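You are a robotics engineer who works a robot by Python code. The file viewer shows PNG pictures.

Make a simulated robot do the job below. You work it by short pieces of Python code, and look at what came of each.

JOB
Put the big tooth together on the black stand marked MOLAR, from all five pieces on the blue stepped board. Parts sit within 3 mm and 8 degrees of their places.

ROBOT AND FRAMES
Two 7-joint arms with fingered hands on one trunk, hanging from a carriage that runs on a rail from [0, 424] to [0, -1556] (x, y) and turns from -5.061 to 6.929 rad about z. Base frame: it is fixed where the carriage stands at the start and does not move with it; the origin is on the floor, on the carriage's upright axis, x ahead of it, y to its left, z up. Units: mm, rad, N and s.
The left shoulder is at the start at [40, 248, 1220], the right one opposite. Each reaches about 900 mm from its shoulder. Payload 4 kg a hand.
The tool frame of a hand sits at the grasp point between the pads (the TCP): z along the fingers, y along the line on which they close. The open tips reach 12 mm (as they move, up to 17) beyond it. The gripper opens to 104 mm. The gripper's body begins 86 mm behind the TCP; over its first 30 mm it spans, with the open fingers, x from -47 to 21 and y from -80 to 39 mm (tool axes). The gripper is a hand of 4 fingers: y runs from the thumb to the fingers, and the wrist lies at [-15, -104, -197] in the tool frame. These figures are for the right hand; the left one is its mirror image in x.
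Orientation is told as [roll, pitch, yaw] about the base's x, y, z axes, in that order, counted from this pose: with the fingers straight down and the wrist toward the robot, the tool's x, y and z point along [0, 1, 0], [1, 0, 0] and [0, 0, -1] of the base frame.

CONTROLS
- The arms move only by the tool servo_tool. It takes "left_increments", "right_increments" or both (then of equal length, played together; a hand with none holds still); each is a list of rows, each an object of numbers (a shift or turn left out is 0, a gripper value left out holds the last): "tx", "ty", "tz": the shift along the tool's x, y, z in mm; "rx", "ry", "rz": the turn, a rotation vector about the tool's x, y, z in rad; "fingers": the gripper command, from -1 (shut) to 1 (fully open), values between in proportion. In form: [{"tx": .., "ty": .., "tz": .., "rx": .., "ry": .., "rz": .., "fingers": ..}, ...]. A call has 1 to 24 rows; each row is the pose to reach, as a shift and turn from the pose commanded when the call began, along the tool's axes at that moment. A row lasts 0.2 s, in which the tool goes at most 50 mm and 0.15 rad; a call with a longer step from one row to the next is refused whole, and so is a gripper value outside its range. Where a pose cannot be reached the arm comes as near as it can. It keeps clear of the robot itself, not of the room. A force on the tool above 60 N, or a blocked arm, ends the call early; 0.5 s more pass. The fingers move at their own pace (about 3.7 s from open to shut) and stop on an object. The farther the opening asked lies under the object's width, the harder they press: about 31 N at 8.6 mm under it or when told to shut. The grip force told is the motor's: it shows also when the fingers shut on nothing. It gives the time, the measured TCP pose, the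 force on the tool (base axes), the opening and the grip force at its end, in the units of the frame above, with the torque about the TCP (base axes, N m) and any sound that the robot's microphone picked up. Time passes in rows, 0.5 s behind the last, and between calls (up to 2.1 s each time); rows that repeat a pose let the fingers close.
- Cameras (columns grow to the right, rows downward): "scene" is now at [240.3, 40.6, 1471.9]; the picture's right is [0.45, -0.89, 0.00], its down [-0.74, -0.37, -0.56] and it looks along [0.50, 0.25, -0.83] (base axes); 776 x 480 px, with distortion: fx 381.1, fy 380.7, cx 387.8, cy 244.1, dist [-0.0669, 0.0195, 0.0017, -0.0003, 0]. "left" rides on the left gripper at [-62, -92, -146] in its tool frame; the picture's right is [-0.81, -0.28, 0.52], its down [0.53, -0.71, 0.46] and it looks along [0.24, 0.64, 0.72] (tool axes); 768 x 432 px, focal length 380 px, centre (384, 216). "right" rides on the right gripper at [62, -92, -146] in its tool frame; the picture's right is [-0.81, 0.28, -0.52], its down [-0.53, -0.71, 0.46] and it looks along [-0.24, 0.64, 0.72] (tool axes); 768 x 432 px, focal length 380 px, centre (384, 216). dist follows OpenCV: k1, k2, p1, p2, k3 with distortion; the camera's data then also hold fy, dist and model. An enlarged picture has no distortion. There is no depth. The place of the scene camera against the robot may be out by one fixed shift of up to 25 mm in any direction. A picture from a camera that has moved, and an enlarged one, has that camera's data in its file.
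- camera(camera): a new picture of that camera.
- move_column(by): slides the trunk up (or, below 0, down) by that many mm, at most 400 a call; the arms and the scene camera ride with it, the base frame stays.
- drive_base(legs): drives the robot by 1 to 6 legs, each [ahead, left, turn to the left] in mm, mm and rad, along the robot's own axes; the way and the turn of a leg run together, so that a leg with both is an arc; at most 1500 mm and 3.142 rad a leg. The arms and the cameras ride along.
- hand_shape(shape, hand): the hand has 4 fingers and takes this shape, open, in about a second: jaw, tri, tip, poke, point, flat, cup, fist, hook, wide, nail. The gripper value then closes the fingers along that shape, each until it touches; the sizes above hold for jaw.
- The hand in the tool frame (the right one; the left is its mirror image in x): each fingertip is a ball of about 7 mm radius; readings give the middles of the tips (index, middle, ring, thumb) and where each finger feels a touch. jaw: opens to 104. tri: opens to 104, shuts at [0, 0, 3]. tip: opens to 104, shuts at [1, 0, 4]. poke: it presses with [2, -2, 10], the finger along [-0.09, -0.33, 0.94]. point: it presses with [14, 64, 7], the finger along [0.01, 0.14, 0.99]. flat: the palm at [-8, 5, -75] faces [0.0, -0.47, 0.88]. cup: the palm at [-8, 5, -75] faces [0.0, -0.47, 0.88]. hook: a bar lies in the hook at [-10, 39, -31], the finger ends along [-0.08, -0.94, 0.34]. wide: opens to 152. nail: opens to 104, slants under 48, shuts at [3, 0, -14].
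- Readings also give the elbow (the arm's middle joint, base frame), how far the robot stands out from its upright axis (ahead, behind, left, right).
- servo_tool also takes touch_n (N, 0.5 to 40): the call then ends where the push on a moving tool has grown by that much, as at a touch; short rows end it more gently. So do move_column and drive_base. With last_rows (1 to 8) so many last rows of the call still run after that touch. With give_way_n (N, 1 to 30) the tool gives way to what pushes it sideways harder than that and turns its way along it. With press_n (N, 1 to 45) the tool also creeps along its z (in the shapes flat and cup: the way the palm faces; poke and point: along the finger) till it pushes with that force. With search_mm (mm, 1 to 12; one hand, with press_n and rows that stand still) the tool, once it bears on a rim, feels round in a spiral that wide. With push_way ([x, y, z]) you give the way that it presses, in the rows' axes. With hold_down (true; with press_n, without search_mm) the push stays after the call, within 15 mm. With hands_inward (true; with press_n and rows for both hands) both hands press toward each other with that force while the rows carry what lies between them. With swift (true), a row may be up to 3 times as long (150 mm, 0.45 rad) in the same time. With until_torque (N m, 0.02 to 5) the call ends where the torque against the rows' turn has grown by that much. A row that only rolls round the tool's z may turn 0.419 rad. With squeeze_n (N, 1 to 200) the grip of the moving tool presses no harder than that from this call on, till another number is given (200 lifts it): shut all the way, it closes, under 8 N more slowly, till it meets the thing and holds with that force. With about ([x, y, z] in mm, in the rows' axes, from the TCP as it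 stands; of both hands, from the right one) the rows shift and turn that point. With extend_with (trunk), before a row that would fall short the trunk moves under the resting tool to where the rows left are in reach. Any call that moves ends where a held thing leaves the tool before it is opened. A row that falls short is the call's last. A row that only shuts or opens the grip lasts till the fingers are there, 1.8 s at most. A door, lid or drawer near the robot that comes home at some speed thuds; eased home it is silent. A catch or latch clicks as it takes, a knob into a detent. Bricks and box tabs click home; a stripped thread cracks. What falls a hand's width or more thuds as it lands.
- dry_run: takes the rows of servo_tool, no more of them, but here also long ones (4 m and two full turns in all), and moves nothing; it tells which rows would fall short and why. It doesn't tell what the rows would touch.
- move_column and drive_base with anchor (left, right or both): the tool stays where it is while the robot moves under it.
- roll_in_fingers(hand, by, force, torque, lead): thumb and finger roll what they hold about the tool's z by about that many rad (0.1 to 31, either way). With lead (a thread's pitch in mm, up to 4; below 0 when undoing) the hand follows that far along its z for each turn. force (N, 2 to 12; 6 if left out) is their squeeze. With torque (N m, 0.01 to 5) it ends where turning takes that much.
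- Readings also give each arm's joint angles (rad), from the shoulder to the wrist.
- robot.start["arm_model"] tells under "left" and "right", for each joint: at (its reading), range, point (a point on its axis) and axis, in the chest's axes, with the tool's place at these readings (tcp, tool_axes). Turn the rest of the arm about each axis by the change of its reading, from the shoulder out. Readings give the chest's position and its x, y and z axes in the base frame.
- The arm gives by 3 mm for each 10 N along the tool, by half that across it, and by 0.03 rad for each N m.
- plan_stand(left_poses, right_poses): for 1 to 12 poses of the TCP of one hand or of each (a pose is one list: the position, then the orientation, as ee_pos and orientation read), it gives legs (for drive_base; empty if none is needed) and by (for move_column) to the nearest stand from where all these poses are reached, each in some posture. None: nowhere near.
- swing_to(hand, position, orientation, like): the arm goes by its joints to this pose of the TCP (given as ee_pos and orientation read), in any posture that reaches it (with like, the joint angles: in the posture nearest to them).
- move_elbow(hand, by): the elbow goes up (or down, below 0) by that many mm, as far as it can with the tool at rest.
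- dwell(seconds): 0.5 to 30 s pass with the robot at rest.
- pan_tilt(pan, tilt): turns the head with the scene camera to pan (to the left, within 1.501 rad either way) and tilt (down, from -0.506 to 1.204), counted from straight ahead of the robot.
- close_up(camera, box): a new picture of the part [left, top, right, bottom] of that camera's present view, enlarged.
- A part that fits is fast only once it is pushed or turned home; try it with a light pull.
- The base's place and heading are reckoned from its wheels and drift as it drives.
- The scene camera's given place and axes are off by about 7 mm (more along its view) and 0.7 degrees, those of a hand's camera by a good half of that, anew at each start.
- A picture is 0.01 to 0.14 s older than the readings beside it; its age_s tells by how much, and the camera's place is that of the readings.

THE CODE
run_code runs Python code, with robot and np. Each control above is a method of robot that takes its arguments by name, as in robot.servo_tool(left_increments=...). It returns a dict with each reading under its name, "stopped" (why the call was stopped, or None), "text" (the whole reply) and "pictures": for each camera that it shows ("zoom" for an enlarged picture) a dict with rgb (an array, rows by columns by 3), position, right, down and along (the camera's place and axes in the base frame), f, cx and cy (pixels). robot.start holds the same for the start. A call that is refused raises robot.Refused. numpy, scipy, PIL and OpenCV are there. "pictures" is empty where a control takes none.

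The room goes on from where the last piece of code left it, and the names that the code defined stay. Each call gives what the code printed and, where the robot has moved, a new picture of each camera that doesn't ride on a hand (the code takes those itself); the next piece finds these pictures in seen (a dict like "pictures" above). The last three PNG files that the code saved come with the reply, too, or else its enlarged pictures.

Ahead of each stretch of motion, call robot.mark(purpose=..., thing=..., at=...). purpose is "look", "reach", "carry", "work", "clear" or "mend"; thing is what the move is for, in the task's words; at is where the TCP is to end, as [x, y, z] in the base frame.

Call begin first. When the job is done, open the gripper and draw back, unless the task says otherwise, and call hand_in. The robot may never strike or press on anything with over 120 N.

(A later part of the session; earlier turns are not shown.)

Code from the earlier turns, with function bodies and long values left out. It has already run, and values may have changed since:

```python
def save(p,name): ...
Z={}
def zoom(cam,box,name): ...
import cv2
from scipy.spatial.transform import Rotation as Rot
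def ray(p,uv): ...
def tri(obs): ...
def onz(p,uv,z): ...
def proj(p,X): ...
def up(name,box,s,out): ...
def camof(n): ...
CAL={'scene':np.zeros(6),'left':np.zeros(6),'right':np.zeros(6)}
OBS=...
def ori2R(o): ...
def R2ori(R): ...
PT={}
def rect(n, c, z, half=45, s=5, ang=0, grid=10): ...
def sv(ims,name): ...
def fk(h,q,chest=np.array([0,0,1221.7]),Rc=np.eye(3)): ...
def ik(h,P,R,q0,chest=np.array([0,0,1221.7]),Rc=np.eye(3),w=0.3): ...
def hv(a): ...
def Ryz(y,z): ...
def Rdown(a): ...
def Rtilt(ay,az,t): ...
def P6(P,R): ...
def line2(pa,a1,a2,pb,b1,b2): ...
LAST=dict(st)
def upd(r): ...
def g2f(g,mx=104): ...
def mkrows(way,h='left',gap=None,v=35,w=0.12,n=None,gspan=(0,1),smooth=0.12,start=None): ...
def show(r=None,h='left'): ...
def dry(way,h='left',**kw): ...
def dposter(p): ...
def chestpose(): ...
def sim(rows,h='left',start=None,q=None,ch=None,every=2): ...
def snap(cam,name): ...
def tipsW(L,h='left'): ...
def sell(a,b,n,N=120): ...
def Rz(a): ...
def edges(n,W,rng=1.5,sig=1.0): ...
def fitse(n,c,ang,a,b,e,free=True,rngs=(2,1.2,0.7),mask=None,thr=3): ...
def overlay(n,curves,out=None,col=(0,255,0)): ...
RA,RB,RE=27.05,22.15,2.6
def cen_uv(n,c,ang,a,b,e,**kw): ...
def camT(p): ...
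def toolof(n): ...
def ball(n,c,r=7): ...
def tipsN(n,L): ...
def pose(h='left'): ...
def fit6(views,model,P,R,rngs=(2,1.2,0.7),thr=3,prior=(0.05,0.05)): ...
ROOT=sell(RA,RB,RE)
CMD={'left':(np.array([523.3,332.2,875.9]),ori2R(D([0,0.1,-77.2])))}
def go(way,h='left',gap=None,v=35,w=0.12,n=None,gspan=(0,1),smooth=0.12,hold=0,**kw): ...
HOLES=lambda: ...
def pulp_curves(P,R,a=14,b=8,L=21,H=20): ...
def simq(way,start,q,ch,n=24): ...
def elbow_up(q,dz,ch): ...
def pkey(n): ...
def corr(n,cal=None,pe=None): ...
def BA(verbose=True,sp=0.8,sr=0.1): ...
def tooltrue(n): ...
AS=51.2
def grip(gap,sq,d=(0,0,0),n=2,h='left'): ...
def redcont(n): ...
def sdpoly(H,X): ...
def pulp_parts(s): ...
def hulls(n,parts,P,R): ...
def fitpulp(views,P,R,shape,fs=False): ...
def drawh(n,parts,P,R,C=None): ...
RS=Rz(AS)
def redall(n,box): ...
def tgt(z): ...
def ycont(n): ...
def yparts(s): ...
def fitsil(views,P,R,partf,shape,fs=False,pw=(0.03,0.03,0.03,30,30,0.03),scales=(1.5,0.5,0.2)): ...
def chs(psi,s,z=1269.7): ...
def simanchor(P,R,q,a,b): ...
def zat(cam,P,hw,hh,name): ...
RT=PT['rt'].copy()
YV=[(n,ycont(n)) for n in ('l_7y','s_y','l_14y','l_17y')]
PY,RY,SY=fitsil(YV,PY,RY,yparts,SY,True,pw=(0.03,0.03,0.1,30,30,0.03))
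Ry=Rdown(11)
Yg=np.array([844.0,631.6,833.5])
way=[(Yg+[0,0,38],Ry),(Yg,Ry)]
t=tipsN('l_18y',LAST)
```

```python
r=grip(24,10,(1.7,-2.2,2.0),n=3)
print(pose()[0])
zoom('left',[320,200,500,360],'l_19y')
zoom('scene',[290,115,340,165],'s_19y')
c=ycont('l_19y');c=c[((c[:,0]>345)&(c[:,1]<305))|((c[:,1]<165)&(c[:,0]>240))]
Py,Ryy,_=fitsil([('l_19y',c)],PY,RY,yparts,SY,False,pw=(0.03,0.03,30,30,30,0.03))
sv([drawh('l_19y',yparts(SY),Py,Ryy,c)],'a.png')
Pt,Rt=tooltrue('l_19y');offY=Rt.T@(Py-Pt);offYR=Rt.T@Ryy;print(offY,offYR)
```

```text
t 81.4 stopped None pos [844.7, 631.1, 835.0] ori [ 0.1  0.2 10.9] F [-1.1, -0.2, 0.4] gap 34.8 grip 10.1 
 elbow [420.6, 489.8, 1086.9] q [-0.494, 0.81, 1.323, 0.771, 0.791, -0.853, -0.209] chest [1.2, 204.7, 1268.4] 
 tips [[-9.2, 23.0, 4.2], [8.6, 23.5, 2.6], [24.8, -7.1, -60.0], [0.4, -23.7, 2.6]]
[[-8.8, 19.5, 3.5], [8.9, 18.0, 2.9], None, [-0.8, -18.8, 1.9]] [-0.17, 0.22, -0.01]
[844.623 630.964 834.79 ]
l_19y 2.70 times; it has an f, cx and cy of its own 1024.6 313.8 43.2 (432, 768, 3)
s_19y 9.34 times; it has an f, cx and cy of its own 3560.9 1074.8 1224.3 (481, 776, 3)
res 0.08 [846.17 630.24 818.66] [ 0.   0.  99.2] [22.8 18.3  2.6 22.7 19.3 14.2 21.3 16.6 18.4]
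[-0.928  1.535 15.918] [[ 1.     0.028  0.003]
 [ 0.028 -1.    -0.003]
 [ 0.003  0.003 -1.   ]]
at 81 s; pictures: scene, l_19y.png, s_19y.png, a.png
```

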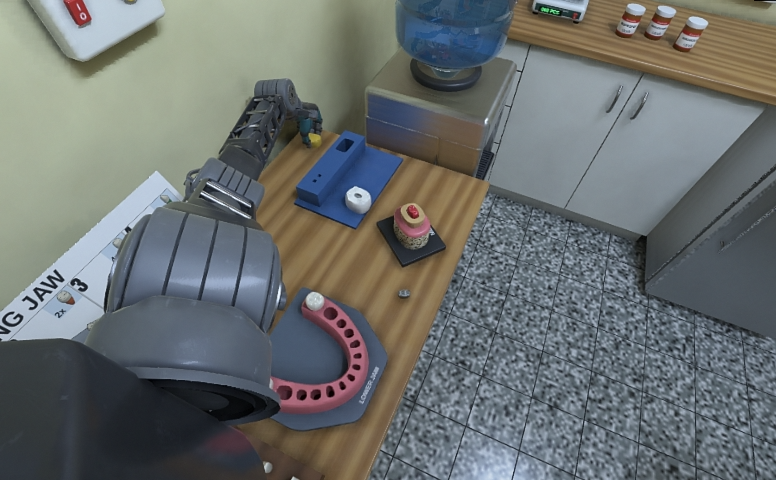

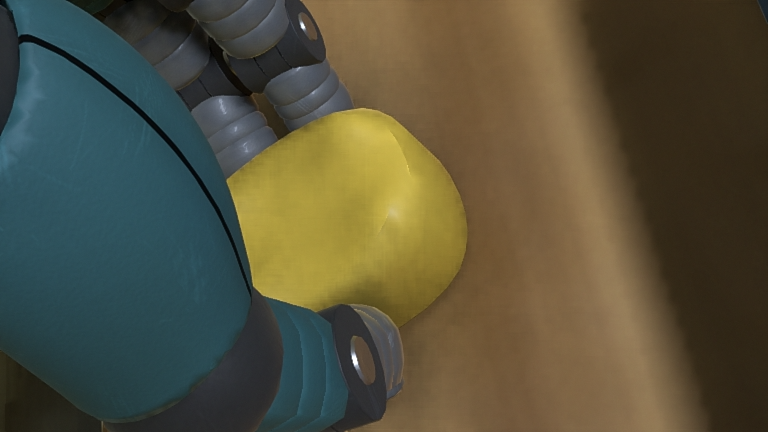

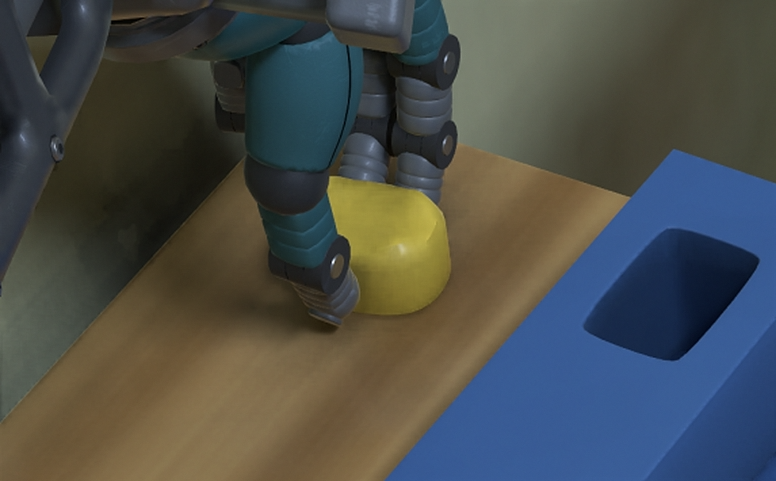

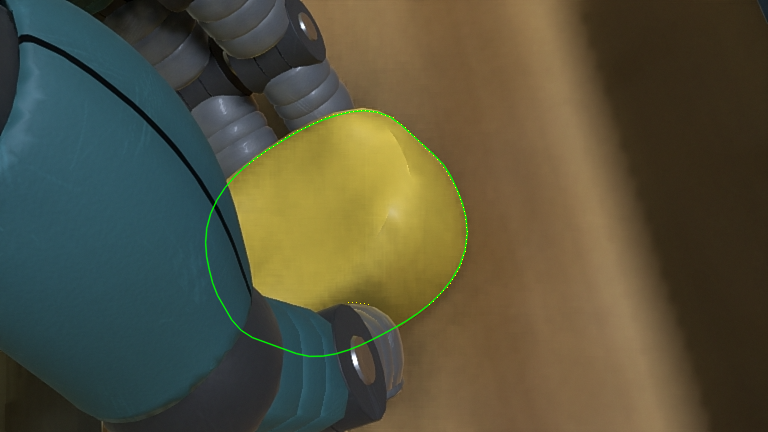

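```python
qn=np.array(LAST['left_joint angles']);Pc,Rc=CMD['left'];Pl=np.array([815,628,955.])
for s in (-40,-100):
    print(s)
    q=simq([(Pc+[0,0,40],Rc),(Pl,Rc)],(Pc,Rc),qn,chs(61.3,204.7))
    q=simq([(RT+[0,0,45],Rdown(-39)),(RT+[0,0,14],Rdown(-39))],(Pl+[0,s-204.7,0],Rc),q,chs(61.3,s))
    q=simq([(RT+[0,0,50],Rdown(-39)),([690,409,900],Rdown(-8)),([690,409,845],Rdown(-8))],(RT+[0,0,14],Rdown(-39)),q,chs(61.3,s))
    q=simq([(RT+[0,0,60],Rdown(-39)),([516,218,900],Rdown(28)),([516,218,830],Rdown(28))],(np.array([690,409,845.]),Rdown(-8)),q,chs(61.3,s))
    q=simq([([516,218,950],Rdown(28)),(RT+[0,0,60],Rdown(-39))],(np.array([516,218,830.]),Rdown(28)),q,chs(61.3,s))
```

```text
-40
  q [-0.68  0.71  1.51  1.21  0.77 -1.16 -0.04] err 0.0 elb [ 376.  525. 1093.] min z 1088.0 dpost 100.0 81.0
  q [-0.75  0.29  1.48  1.74  1.26 -1.37 -0.77] err 0.0 elb [ 247.  281. 1046.] min z 1046.0 dpost 294.0 269.0
  q [-0.69  0.37  1.55  1.3   1.06 -1.1  -0.64] err 0.0 elb [ 276.  275. 1043.] min z 1043.0 dpost 293.0 201.0
  q [-0.68 -0.38  1.16  2.3   0.17 -1.1   0.53] err 0.0 elb [  65.  162. 1020.] min z 992.0 dpost 294.0 204.0
  q [-0.84  0.33  1.53  1.79  1.33 -1.4  -0.69] err 2.6 elb [ 250.  301. 1070.] min z 1013.0 dpost 289.0 271.0
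-100
  q [-0.68  0.71  1.51  1.21  0.77 -1.16 -0.04] err 0.0 elb [ 376.  525. 1093.] min z 1088.0 dpost 100.0 81.0
  q [-0.76  0.34  1.57  1.57  1.31 -1.42 -0.92] err 0.0 elb [ 258.  229. 1056.] min z 1056.0 dpost 345.0 294.0
  q [-0.72  0.48  1.64  1.04  1.14 -1.1  -0.83] err 0.0 elb [ 306.  229. 1065.] min z 1057.0 dpost 344.0 221.0
  q [-0.53 -0.38  1.43  2.2   0.33 -1.1   0.24] err 0.0 elb [ 82.  74. 997.] min z 987.0 dpost 344.0 223.0
  q [-0.83  0.37  1.62  1.62  1.36 -1.46 -0.84] err 0.0 elb [ 260.  244. 1075.] min z 998.0 dpost 342.0 306.0
at 81 s; pictures: none, as the robot has not moved
```

```python
robot.mark(purpose='carry',thing='yellow dentin piece of the big tooth',at=[660,264,921])
r=go([(Pc+[0,0,40],Rc),([812,615,958],Rc)],v=22)
hd=np.arctan2(LAST['chest axes'][0][1],LAST['chest axes'][0][0]);s=-305
r=upd(robot.drive_base(legs=[[float(s*np.sin(hd)),float(s*np.cos(hd)),0]]));show();print(r['robot x, y, heading'],r.get('cut short'))
CMD['left']=pose()
offY=np.array([-1.7,0.3,14.5]);Rp=Rdown(AS-90+1.0);Ph=RT+[0,0,22]-Rp@offY
if not LAST['stopped'] and LAST['left_grasp_force']>3:
    r=go([(Ph+[10,5,14],Rp),(Ph,Rp)],v=22,w=0.11,hold=1)
snap('left','l_20')
zoom('left',[320,200,540,380],'l_20y')
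zat('scene',RT+[0,0,10],42,32,'s_20')
```

```text
t 83.5 stopped None pos [813.3, 615.6, 958.4] ori [ 0.1  0.2 10.9] F [0.1, -0.4, -0.1] gap 33.0 grip 9.7 
 elbow [374.4, 525.1, 1087.4] q [-0.675, 0.695, 1.499, 1.269, 0.749, -1.185, -0.002] chest [1.2, 204.7, 1268.4] 
 tips [[-9.2, 23.0, 4.2], [7.9, 22.6, 3.5], [25.0, -4.0, -65.9], [0.4, -23.7, 2.6]]
left_touch [[-9.4, 18.8, 4.4], [7.3, 17.6, 4.0], None, [0.0, -18.7, 2.8]]
t 86.0 stopped None pos [813.0, 310.0, 957.6] ori [ 0.1  0.2 10.8] F [-0.4, -0.1, 0.7] gap 31.4 grip 10.0 
 elbow [372.0, 218.6, 1087.8] q [-0.675, 0.695, 1.499, 1.267, 0.749, -1.185, -0.002] chest [-1.4, -98.8, 1268.8] 
 tips [[-8.7, 23.9, 4.1], [7.9, 22.6, 3.5], [25.0, -4.0, -65.9], [0.4, -23.7, 2.6]]
[2.0, -101.7, -1.075] None
t 88.7 stopped None pos [660.1, 264.9, 944.0] ori [ -0.1   0.2 -37.7] F [0.0, -1.0, -0.3] gap 31.8 grip 9.8 
 elbow [257.3, 230.1, 1060.5] q [-0.78, 0.347, 1.611, 1.6, 1.309, -1.45, -0.866] chest [-1.1, -99.1, 1268.9] 
 tips [[-8.8, 22.7, 4.0], [8.7, 22.7, 3.8], [25.0, -4.0, -65.9], [0.4, -23.7, 2.6]]
left_touch [[-8.9, 19.3, 3.6], [9.0, 18.3, 4.2], None, [-0.1, -19.0, 3.3]]
l_20y 2.40 times; it has an f, cx and cy of its own 910.8 273.6 38.4 (432, 768, 3)
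s_20 7.32 times; it has an f, cx and cy of its own 2788.4 1133.9 820.0 (481, 776, 3)
at 89 s; pictures: scene, l_20.png, l_20y.png, s_20.png
```

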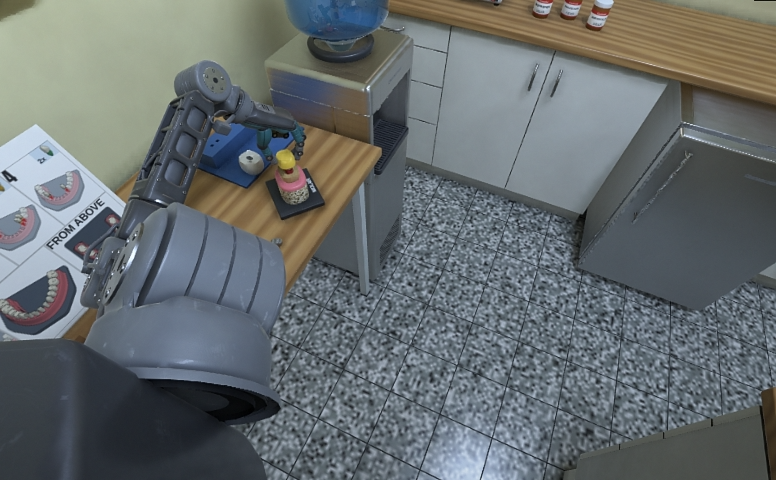

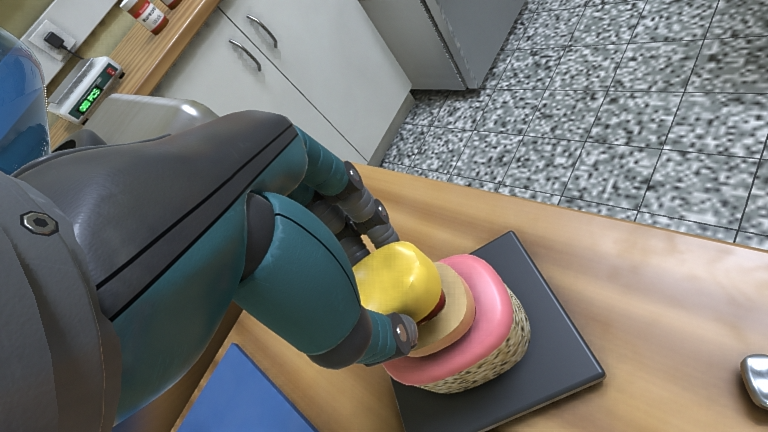

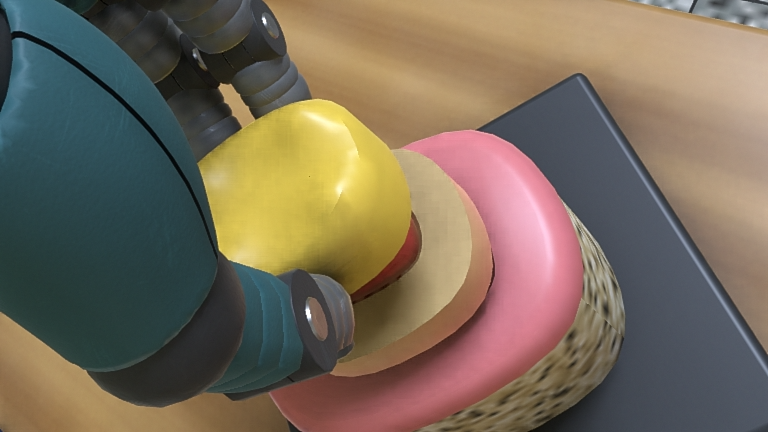

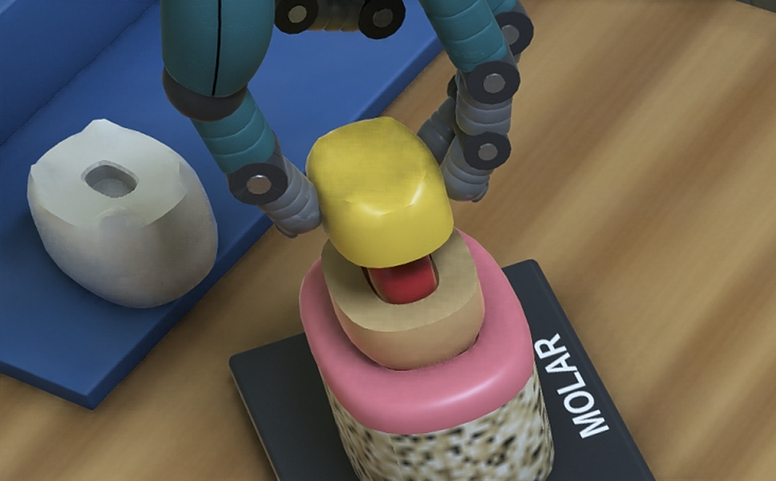

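```python
OBS['rt'].append(cen_uv('l_20y',RT,AS,RA,RB,RE,free=False,rngs=(2.5,1.5,0.7),thr=2,mask=lambda E:((E[:,0]>400)|(E[:,1]>352))&(E[:,0]>345)))
OBS['rt'].append(cen_uv('s_20',RT,AS,RA,RB,RE,free=False,rngs=(2.5,1.5,0.7),thr=2,mask=lambda E:(E[:,1]>248)))
OBS['white'].append(('s_20',(109.5,180)));OBS['bc1'].append(('s_20',(89,396)));OBS['pc2'].append(('l_20y',(580,74)))
OBS['pin7']=[('l_20y',(316,318)),('s_20',(258,184))];OBS['pin8']=[('l_20y',(271,26)),('s_20',(487,151))]
BA(False);RT=PT['rt'].copy();Pt,Rt=tooltrue('l_20y');print(RT,Pt,pose()[0])
for n in('l_20y','s_20'): print(n,proj(corr(n),RT),dict(OBS['rt'])[n])
def ycont(n,hmin=21,smin=140):
    im=np.asarray(Z[n]['rgb']).astype(np.uint8);h=cv2.cvtColor(cv2.GaussianBlur(im,(3,3),0),cv2.COLOR_RGB2HSV)
    m=((h[...,0]>=hmin)&(h[...,0]<34)&(h[...,1]>smin)).astype(np.uint8);m=cv2.morphologyEx(m,cv2.MORPH_OPEN,np.ones((3,3),np.uint8))
    cs,_=cv2.findContours(m,cv2.RETR_EXTERNAL,cv2.CHAIN_APPROX_NONE);c=max(cs,key=cv2.contourArea)[:,0].astype(float);c=c[(c[:,1]<im.shape[0]-2)&(c[:,1]>1)]
    return c[::max(1,len(c)//200)]
c1=ycont('l_20y',22,145);c1=c1[((c1[:,0]>355)&(c1[:,1]<290))|((c1[:,1]<150)&(c1[:,0]>215))]
c2=ycont('s_20',22,145);c2=c2[~((c2[:,0]<325)&(c2[:,1]>178)&(c2[:,1]<225))]
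Py,Ryy,_=fitsil([('l_20y',c1),('s_20',c2)],Pt+Rt@offY,Rz(AS),yparts,SY,False,pw=(0.03,0.03,0.03,0.1,0.1,0.03))
print('in root frame',RS.T@(Py-RT),np.degrees(Rot.from_matrix(RS.T@Ryy).as_rotvec()),'in tool',Rt.T@(Py-Pt))
sv([drawh('l_20y',yparts(SY),Py,Ryy,np.r_[c1,proj(corr('l_20y'),ROOT@RS.T+RT)]),drawh('s_20',yparts(SY),Py,Ryy,np.r_[c2,proj(corr('s_20'),ROOT@RS.T+RT)])[:432]],'a.png')
```

```text
l_20y [658.35  263.197  50.757  27.05   22.15    2.599] 0.09 48
s_20 [659.317 263.654  51.13   27.05   22.149   2.599] 0.08 75
[658.866 263.109 907.269] [659.574 263.991 944.072] [659.694 264.452 943.932]
l_20y [[356.318 252.556]] (np.float64(356.31537342449883), np.float64(252.7836304514879))
s_20 [[398.965 266.738]] (np.float64(398.6091029147477), np.float64(267.4566511005495))
res 0.21 [659.75 262.67 928.29] [-2.9  3.  50. ] [22.8 18.3  2.6 22.7 19.3 14.2 21.3 16.6 18.4]
in root frame [ 0.211 -0.959 21.02 ] [-2.865  3.024 -1.115] in tool [-0.929  0.974 15.781]
at 89 s; pictures: a.png
```

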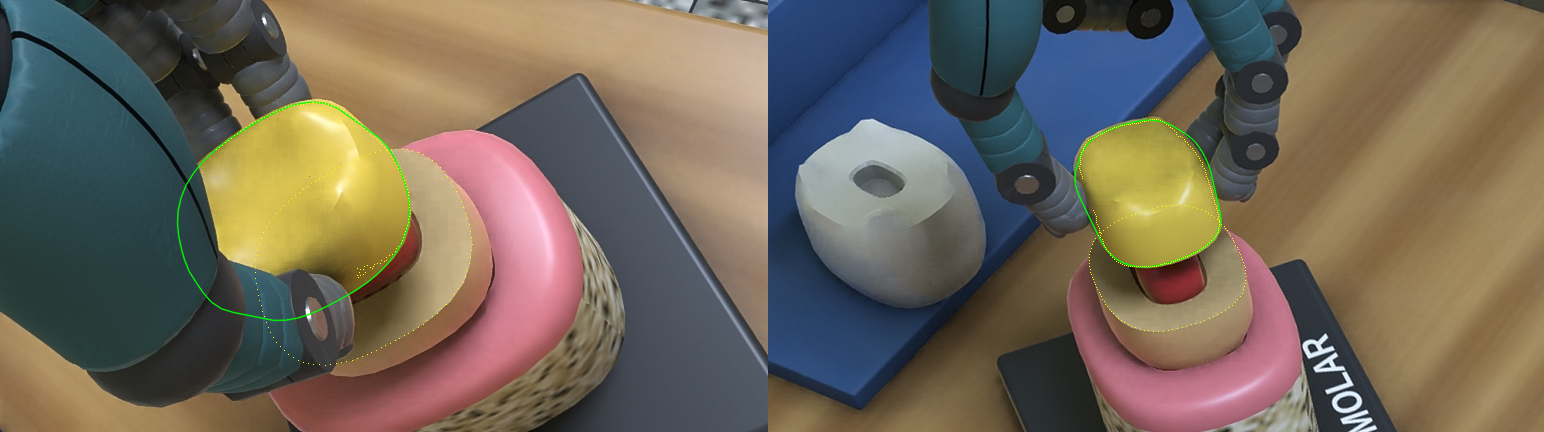

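```python
Py,Ryy,_=fitsil([('l_20y',c1[~((c1[:,0]<385)&(c1[:,1]>245))]),('s_20',c2)],Pt+Rt@offY,Rz(AS),yparts,SY,False,pw=(0.03,0.03,0.03,30,30,0.03),scales=(1.5,0.7))
e=Py-RT;print(RS.T@e,Rt.T@(Py-Pt))
assert np.linalg.norm(e[:2])<2
Pc,Rc=CMD['left'];dxy=np.r_[-e[:2],0]
r=go([(Pc+dxy-[0,0,6],Rc),(Pc+dxy-[0,0,e[2]+3],Rc)],v=3.5,touch_n=4,smooth=0.05)
print(pose()[0])
zoom('left',[320,200,540,380],'l_21y')
zat('scene',RT+[0,0,10],42,32,'s_21')
sv([drawh('l_21y',yparts(SY),RT,RS,proj(corr('l_21y'),ROOT@RS.T+RT)),drawh('s_21',yparts(SY),RT,RS,proj(corr('s_21'),ROOT@RS.T+RT))[:432]],'a.png')
```

```text
res 0.36 [659.67 263.29 928.39] [ 0.   0.  49.6] [22.8 18.3  2.6 22.7 19.3 14.2 21.3 16.6 18.4]
[ 0.648 -0.517 21.122] [-0.484  0.539 15.68 ]
t 90.7 stopped None pos [659.0, 264.9, 920.8] ori [ -0.1   0.1 -37.7] F [0.4, -0.5, 2.3] gap 32.3 grip 9.7 
 elbow [256.3, 228.0, 1052.2] q [-0.759, 0.33, 1.583, 1.574, 1.295, -1.419, -0.902] chest [-0.9, -99.2, 1268.9] 
 tips [[-8.5, 24.2, 4.3], [8.7, 22.7, 3.8], [25.0, -4.0, -65.9], [0.6, -23.6, 2.8]]
left_touch [[-9.3, 18.8, 4.2], [9.3, 18.2, 4.1], None, [1.0, -17.8, 2.3]]
[659.266 264.216 921.528]
l_21y 2.40 times; it has an f, cx and cy of its own 910.8 273.6 38.4 (432, 768, 3)
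s_21 7.32 times; it has an f, cx and cy of its own 2788.4 1133.9 820.0 (481, 776, 3)
at 91 s; pictures: scene, l_21y.png, s_21.png, a.png
```

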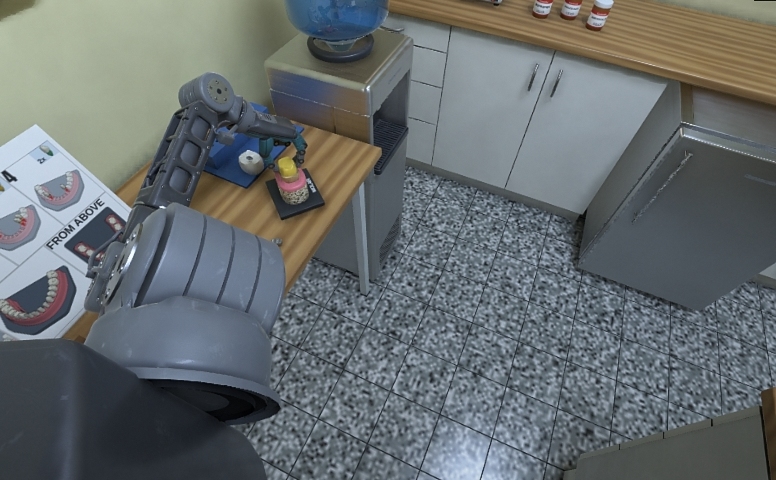

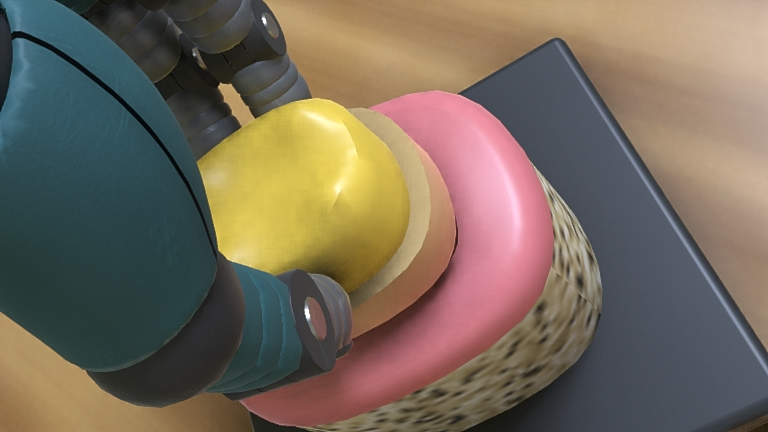

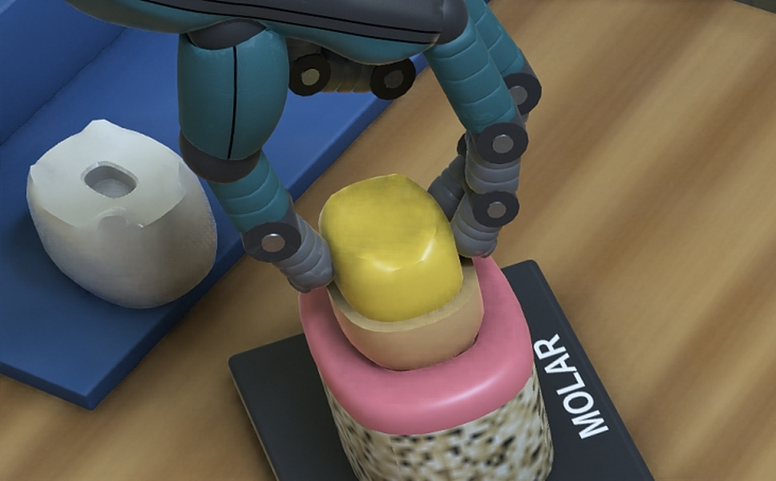

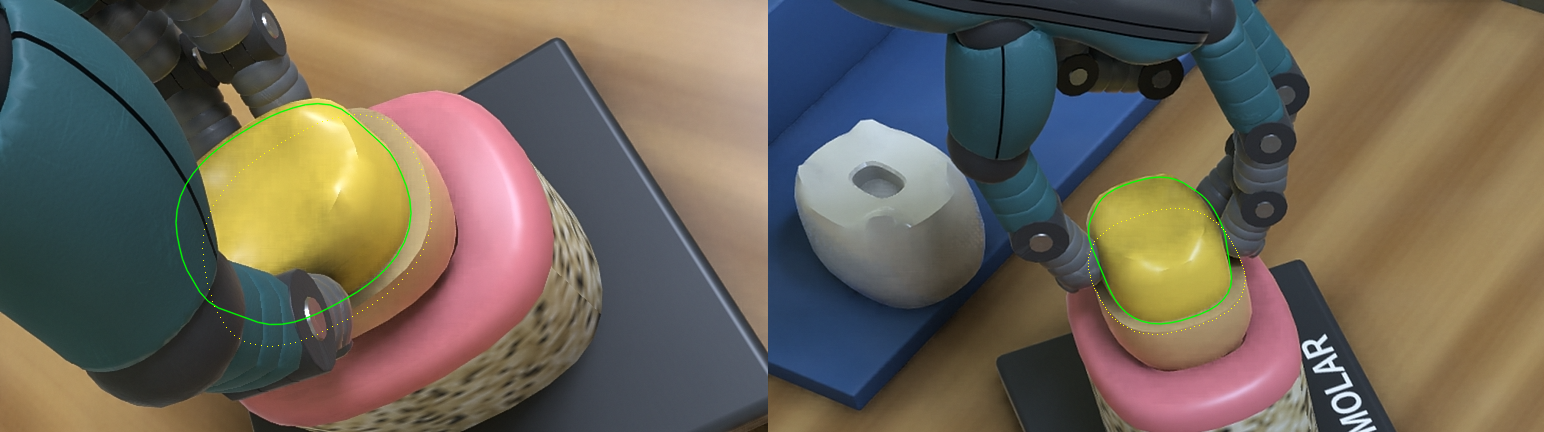

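```python
for n in ('l_14w','l_10w','s_w','l_w'): print(n,fitse(n,PT['white'],81,10.4,7.3,3,rngs=(0.5,0.35),thr=1.5))
def wcont(n,smax=70,vmin=95,seed=None):
    im=np.asarray(Z[n]['rgb']).astype(np.uint8);h=cv2.cvtColor(cv2.GaussianBlur(im,(3,3),0),cv2.COLOR_RGB2HSV)
    m=((h[...,1]<smax)&(h[...,2]>vmin)).astype(np.uint8);m=cv2.morphologyEx(m,cv2.MORPH_OPEN,np.ones((5,5),np.uint8))
    cs,_=cv2.findContours(m,cv2.RETR_EXTERNAL,cv2.CHAIN_APPROX_NONE)
    c=(max(cs,key=cv2.contourArea) if seed is None else max(cs,key=lambda k:cv2.pointPolygonTest(k,seed,True)))[:,0].astype(float);c=c[(c[:,1]<im.shape[0]-2)&(c[:,1]>1)]
    return c[::max(1,len(c)//150)]
def wparts(s):
    e=s[0];return [np.concatenate([sell(s[1+2*i],s[2+2*i],e,48)+[0,0,h] for i,h in enumerate((0,9,18,27,35))])]
WV=[(n,wcont(n)) for n in ('l_14w','l_10w','s_w','l_w')]
PW,RW,SW=fitsil(WV,np.r_[PT['white'][:2],826.5],Rz(81),wparts,np.array([2.6,27,22,29.5,24.5,30,25,29.5,24.5,27,22.]),True,pw=(0.03,0.03,30,30,30,0.03))
sv([drawh(n,wparts(SW),PW,RW,c)[20:432,150:600] for n,c in WV[1:]],'b.png')
sv([overlay('l_14w',[sell(10.4,7.3,3)@RW.T+PT['white']])],'a.png')
```

```text
l_14w (array([689.745, 409.469,  79.499,  10.416,   6.971,   2.874]), 0.03, 120)
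l_10w (array([689.938, 409.345,  79.261,  10.412,   6.979,   2.869]), 0.04, 120)
s_w (array([689.893, 409.487,  78.848,  10.341,   6.77 ,   3.021]), 0.04, 120)
l_w (array([689.997, 409.747,  79.059,  10.347,   6.95 ,   2.847]), 0.05, 120)
res 0.18 [689.5  409.19 826.5 ] [ 0.  0. 79.] [ 2.6 26.5 17.4 29.  23.7 29.4 25.5 29.  25.5 28.2 23.7]
at 91 s; pictures: b.png, a.png
```

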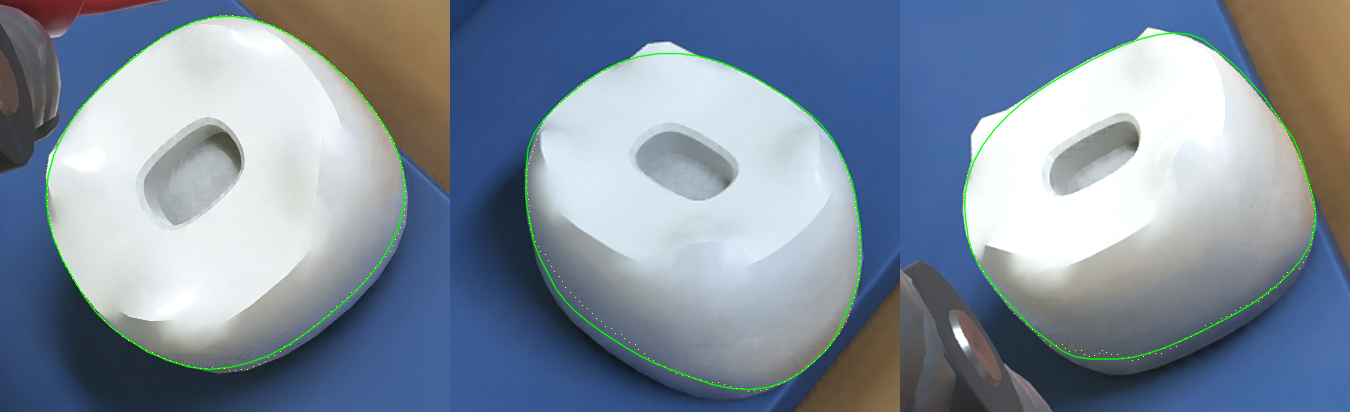

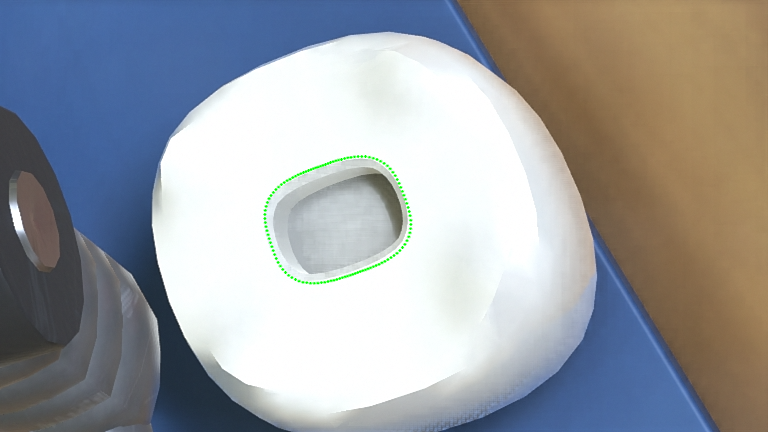

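```python
HW=sell(10.4,6.97,2.87)
OBS['white']=[cen_uv(n,PT['white'],79.3,10.4,6.97,2.87,free=False,rngs=(0.5,0.35),thr=1.5) for n in ('l_14w','l_10w','s_w','l_w')]+[('s_10',(371,345)),('s_20',(109.5,180))]
robot.mark(purpose='clear',thing='yellow dentin piece of the big tooth',at=[659,264,955])
Pc,Rc=CMD['left']
rows=[{'fingers':g2f(47),'tz':-0.8}]+[{'tz':-z,'fingers':g2f(g)} for z,g in((6,52),(20,57),(36,62))]
r=upd(robot.servo_tool(left_increments=rows));show();CMD['left']=(Pc-36*Rc[:,2],Rc)
zoom('left',[320,200,540,380],'l_22y')
robot.mark(purpose='reach',thing='white enamel crown of the big tooth',at=[690,409,850])
Rw=Rdown(-10.7);Wg=np.array([689.9,409.4,850.0])
r=go([([683,375,950],Rdown(-17)),(Wg+[0,0,55],Rw),(Wg,Rw)],v=20,gap=68,gspan=(0,0.3),smooth=0.08,hold=1)
print(pose()[0])
zoom('left',[320,190,540,370],'l_23w')
zat('scene',(RT+Wg)/2,48,36,'s_23')
sv([drawh('l_23w',wparts(SW),PW,RW,proj(corr('l_23w'),HW@Rz(79.3).T+[689.9,409.4,862.1])),drawh('l_22y',yparts(SY),RT,RS,proj(corr('l_22y'),ROOT@RS.T+RT))],'a.png')
```

```text
l_14w [689.742 409.47   79.488  10.401   6.97    2.87 ] 0.03 120
l_10w [689.931 409.342  79.39   10.4     6.971   2.87 ] 0.04 120
s_w [689.896 409.489  78.698  10.4     6.807   2.87 ] 0.05 120
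l_w [689.999 409.738  79.052  10.399   6.969   2.869] 0.05 120
t 92.7 stopped None pos [657.8, 267.4, 954.6] ori [  0.1   0.1 -37.8] F [0.2, -0.8, 0.1] gap 59.8 grip 0.0 
 elbow [260.5, 237.3, 1066.7] q [-0.794, 0.351, 1.63, 1.613, 1.321, -1.468, -0.853] chest [-1.2, -99.2, 1268.8] 
 tips [[-9.8, 37.1, 3.7], [8.7, 37.7, 3.4], [25.6, -6.8, -55.9], [-0.2, -37.4, 2.8]]
l_22y 2.40 times; it has an f, cx and cy of its own 910.8 273.6 38.4 (432, 768, 3)
t 96.1 stopped None pos [689.8, 410.9, 850.8] ori [  0.   -0.3 -10.9] F [0.3, 0.4, -0.2] gap 67.2 grip 0.1 
 elbow [309.8, 231.2, 1071.0] q [-0.728, 0.496, 1.667, 1.011, 1.175, -1.134, -0.901] chest [-1.1, -99.2, 1268.9] 
 tips [[-9.7, 41.4, 4.1], [8.9, 40.5, 3.6], [25.6, -6.8, -55.9], [0.0, -41.5, 2.6]]
[689.996 410.325 850.342]
l_23w 2.40 times; it has an f, cx and cy of its own 910.8 273.6 62.4 (432, 768, 3)
s_23 6.47 times; it has an f, cx and cy of its own 2465.6 1174.4 761.1 (481, 776, 3)
at 96 s; pictures: scene, l_23w.png, s_23.png, a.png
```

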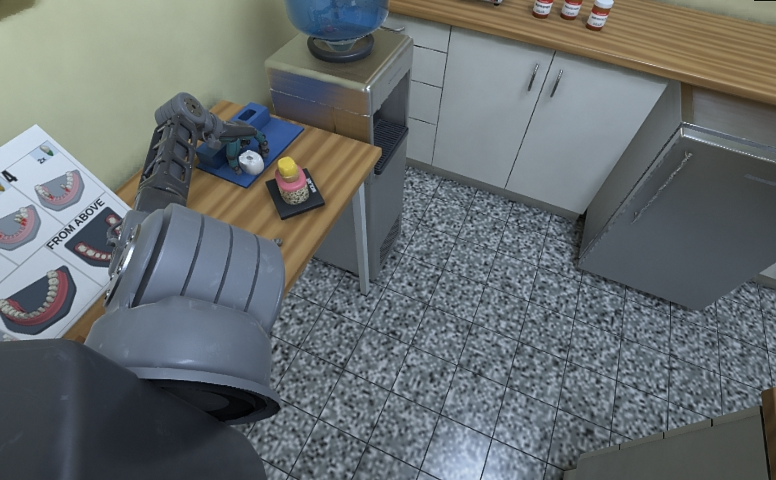

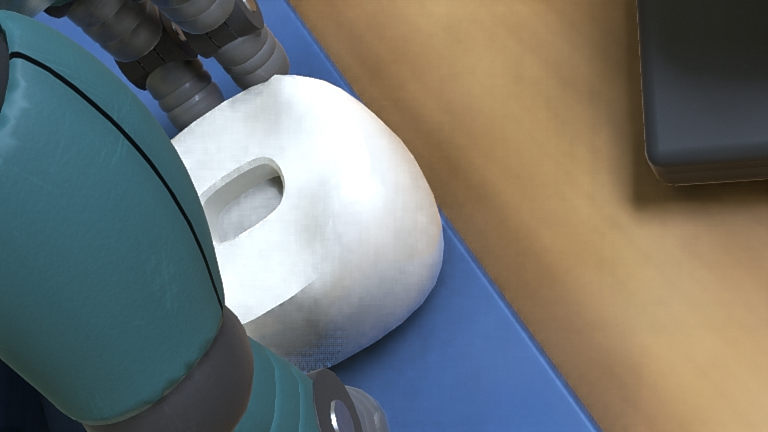

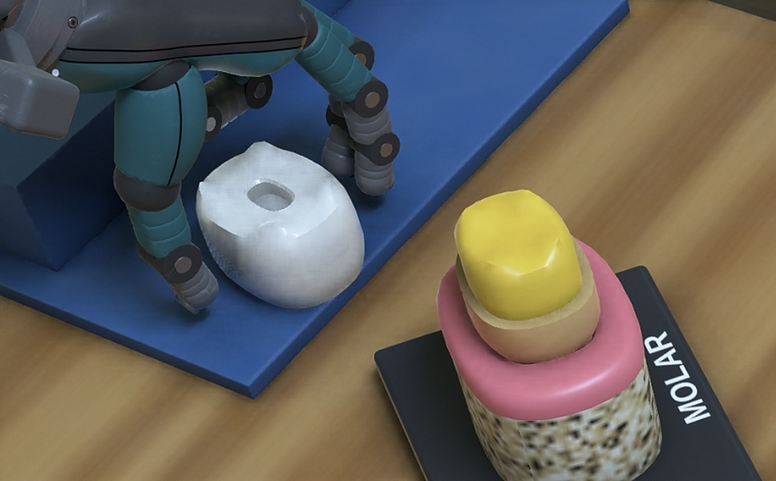

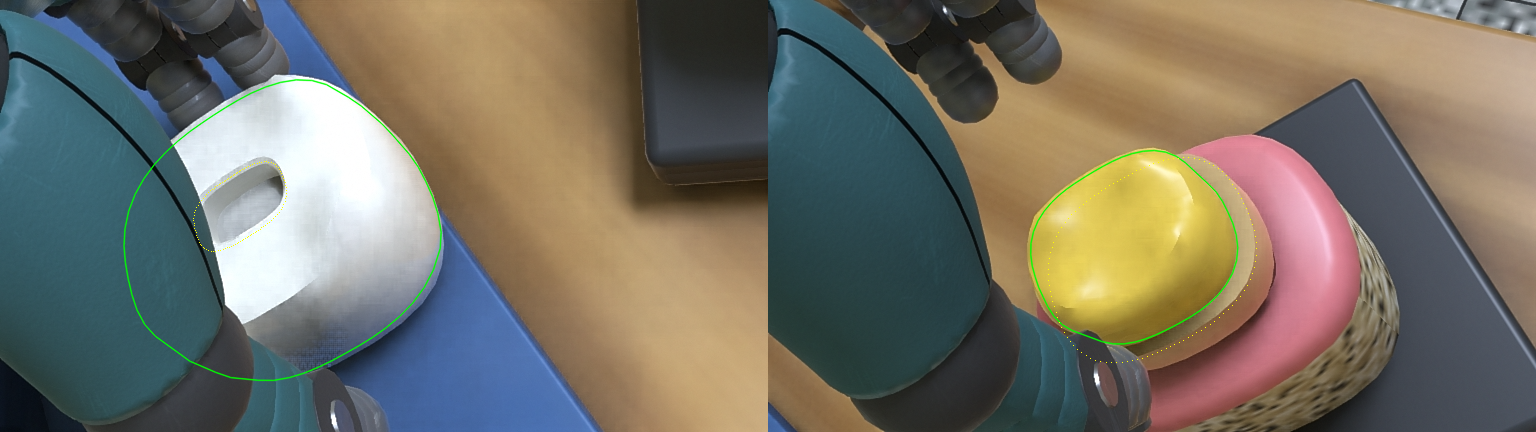

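```python
r=grip(36,11,(0,-1.0,0),n=3)
Pt,Rt=pose();print(Pt)
zoom('left',[320,190,540,370],'l_24w')
x=fitse('l_24w',[689.9,409.4,862.1],79.3,10.4,6.97,2.87,free=False,rngs=(0.9,0.5,0.35),thr=1.5,mask=lambda E:E[:,0]>222);print(x)
assert LAST['left_grasp_force']>5 and sum(t is not None for t in r['left_touch'])==3
offW=Rt.T@(np.array([x[0][0],x[0][1],826.7])-Pt);print(offW)
offW[:2]=np.clip(offW[:2],-1.5,1.5)
robot.mark(purpose='carry',thing='white enamel crown of the big tooth',at=[659,263,931])
Pc,Rc=CMD['left'];Rp=Rdown(AS-90);Ph=RT+[0,0,29]-Rp@offW
r=go([(Pc+[0,0,70],Rc),([683,375,975],Rdown(-18)),(Ph+[0,0,18],Rp),(Ph,Rp)],v=24,smooth=0.08,hold=1)
zoom('left',[320,190,540,370],'l_25w')
zat('scene',RT+[0,0,25],42,32,'s_25')
```

```text
t 97.2 stopped None pos [690.2, 409.2, 850.0] ori [  0.   -0.3 -10.9] F [0.3, 0.1, 0.2] gap 45.3 grip 11.2 
 elbow [308.5, 228.6, 1069.3] q [-0.728, 0.49, 1.665, 1.021, 1.173, -1.134, -0.895] chest [-1.1, -99.2, 1268.9] 
 tips [[-8.8, 29.7, 4.5], [8.6, 28.8, 3.9], [24.7, -6.8, -58.3], [0.2, -32.2, 3.3]]
[[-9.4, 25.2, 3.8], [9.9, 24.6, 4.6], None, [-0.1, -26.4, 1.9]] [-0.04, 0.21, 0.13]
[689.829 408.499 849.837]
l_24w 2.40 times; it has an f, cx and cy of its own 910.8 273.6 62.4 (432, 768, 3)
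(array([689.713, 407.757,  79.127,  10.4  ,   6.968,   2.87 ]), 0.09, 75)
[-0.745 -0.081 23.137]
t 100.5 stopped None pos [658.2, 262.7, 961.2] ori [  0.3   0.1 -38.9] F [0.1, 0.5, -0.8] gap 44.8 grip 11.0 
 elbow [262.5, 237.2, 1067.6] q [-0.801, 0.358, 1.63, 1.623, 1.332, -1.475, -0.857] chest [-1.2, -99.2, 1268.9] 
 tips [[-9.6, 29.3, 3.9], [8.6, 28.8, 3.9], [24.3, -5.7, -63.9], [0.2, -32.2, 3.3]]
left_touch [[-8.6, 23.9, 4.4], [8.4, 24.0, 4.8], None, [0.3, -27.3, 2.5]]
l_25w 2.40 times; it has an f, cx and cy of its own 910.8 273.6 62.4 (432, 768, 3)
s_25 7.31 times; it has an f, cx and cy of its own 2784.7 1148.1 856.4 (481, 776, 3)
at 101 s; pictures: scene, l_24w.png, l_25w.png, s_25.png
```

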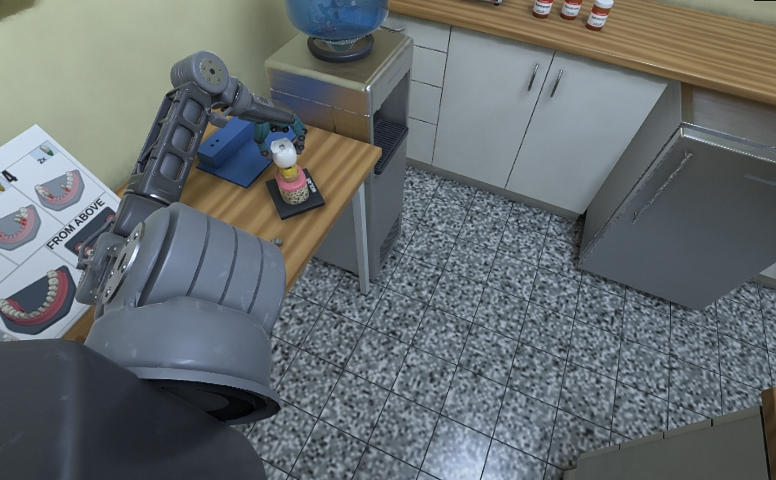

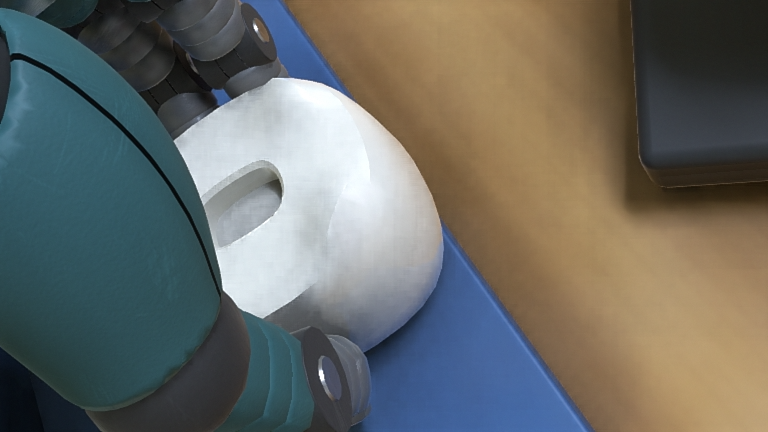

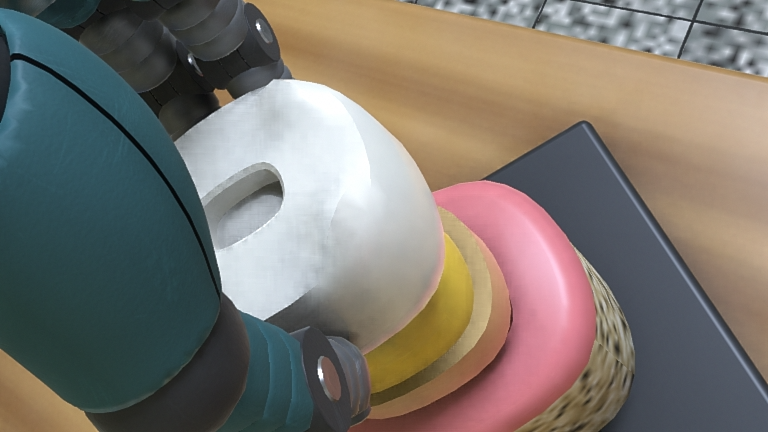

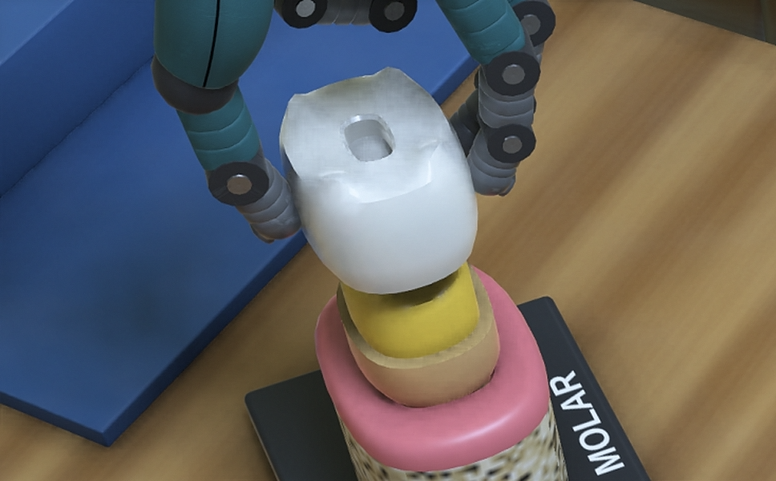

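```python
OBS['rt'].append(cen_uv('l_25w',RT,AS,RA,RB,RE,free=False,rngs=(1.6,1.2,0.7),thr=2,mask=lambda E:((E[:,0]>450)|(E[:,1]>370))&(E[:,0]>378)))
OBS['rt'].append(cen_uv('s_25',RT,AS,RA,RB,RE,free=False,rngs=(1.6,1.2,0.7),thr=2,mask=lambda E:(E[:,1]>290)))
OBS['pc2'].append(('l_25w',(586,122)));OBS['bc1'].append(('s_25',(105,433)))
Pt,Rt=pose();Wh=Pt+Rt@(offW-[0,0,35.4]);print(Wh)
OBS['w2']=[cen_uv('l_25w',Wh,AS,10.4,6.97,2.87,free=False,rngs=(1.5,0.9,0.5,0.35),thr=1.5,mask=lambda E:E[:,0]>222),cen_uv('s_25',onz(corr('s_25'),(369,138),Wh[2]),AS,10.4,6.97,2.87,free=False,rngs=(0.7,0.5),thr=1.5)]
OBS['pin9']=[('l_25w',(329,379)),('s_25',(238,184))];OBS['pin10']=[('l_25w',(264,30)),('s_25',(512,145))]
BA(False);RT=PT['rt'].copy();Pt,Rt=tooltrue('l_25w');print(RT,Pt,PT['w2'],'hole in root frame',RS.T@(PT['w2']-RT),'in tool',Rt.T@(PT['w2']-Pt),'tcp in root',RS.T@(Pt-RT))
SW[1:5]=[27,22.1,29,24.6]
Pw=PT['w2']-[0,0,35.4]
sv([drawh(n,wparts(SW),Pw,RS,np.r_[proj(corr(n),HW@RS.T+PT['w2']),proj(corr(n),ROOT@RS.T+RT)])[:432] for n in('l_25w','s_25')],'a.png')
```

```text
l_25w [658.738 263.235  50.738  27.05   22.15    2.6  ] 0.08 46
s_25 [659.061 263.211  50.594  27.05   22.15    2.601] 0.1 71
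[657.793 261.878 973.491]
l_25w [658.61  262.216  50.126  10.4     6.967   2.87 ] 0.08 77
s_25 [659.077 262.703  47.251  10.4     6.435   2.87 ] 0.1 120
[658.804 263.163 907.318] [658.621 262.146 961.001] [658.028 262.188 974.089] hole in root frame [-1.246 -0.006 66.771] in tool [ -0.269  -0.511 -13.089] tcp in root [-0.907 -0.494 53.683]
at 101 s; pictures: a.png
```

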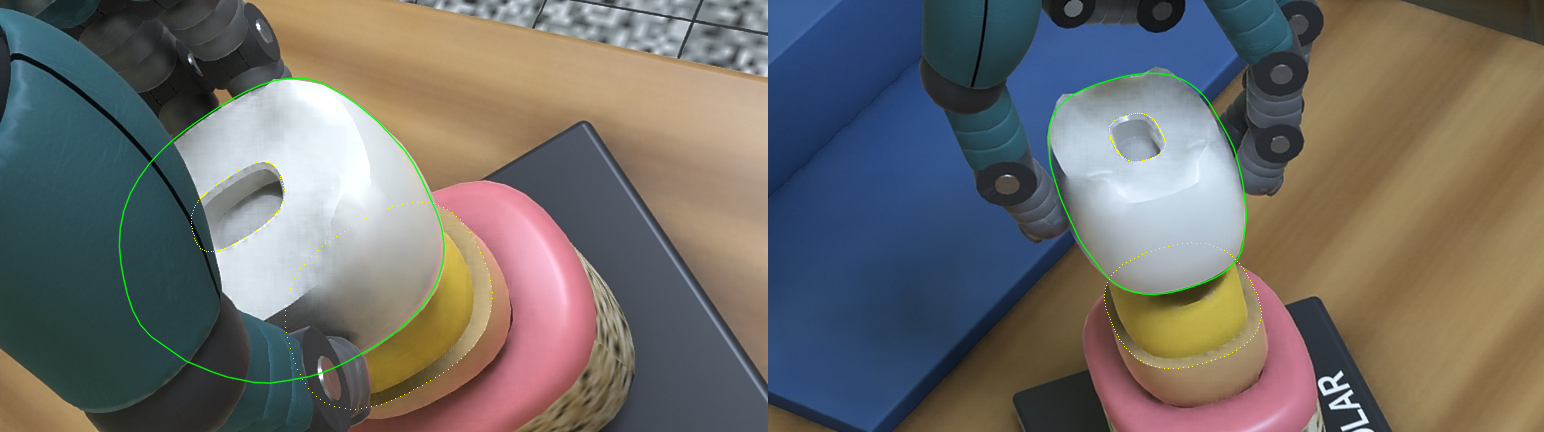

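```python
Pc,Rc=CMD['left'];dxy=RS@[1.1,0,0];Rn=Rz(0.4)@Rc
r=go([(Pc+dxy-[0,0,7],Rn),(Pc+dxy-[0,0,33],Rn)],v=4,touch_n=5,smooth=0.05)
print(pose()[0])
zoom('left',[320,190,540,370],'l_26w')
zat('scene',RT+[0,0,15],42,32,'s_26')
sv([drawh(n,wparts(SW),RT,RS,np.r_[proj(corr(n),HW@RS.T+RT+[0,0,35.4]),proj(corr(n),ROOT@RS.T+RT)])[:432] for n in('l_26w','s_26')],'a.png')
```

```text
t 103.4 stopped stopped in row 11 (left hand): the force on the tool changed by as much as was asked; the commanded pose now lies on the row's line, as far along as the tool got pos [660.3, 263.9, 930.3] ori [  0.3   0.1 -38.3] F [-0.8, -0.4, 1.2] gap 44.8 grip 10.6 
 elbow [259.0, 231.2, 1057.4] q [-0.771, 0.34, 1.588, 1.58, 1.306, -1.426, -0.901] chest [-1.1, -99.1, 1268.8] 
 tips [[-9.6, 29.3, 3.9], [8.6, 28.8, 3.9], [24.3, -5.7, -63.9], [0.2, -32.2, 3.3]]
left_touch [[-8.8, 24.3, 3.7], [9.3, 23.9, 3.9], None, [0.1, -27.5, 3.6]]
[660.415 264.275 929.863]
l_26w 2.40 times; it has an f, cx and cy of its own 910.8 273.6 62.4 (432, 768, 3)
s_26 7.31 times; it has an f, cx and cy of its own 2784.7 1140.8 834.2 (481, 776, 3)
at 103 s; pictures: scene, l_26w.png, s_26.png, a.png
```

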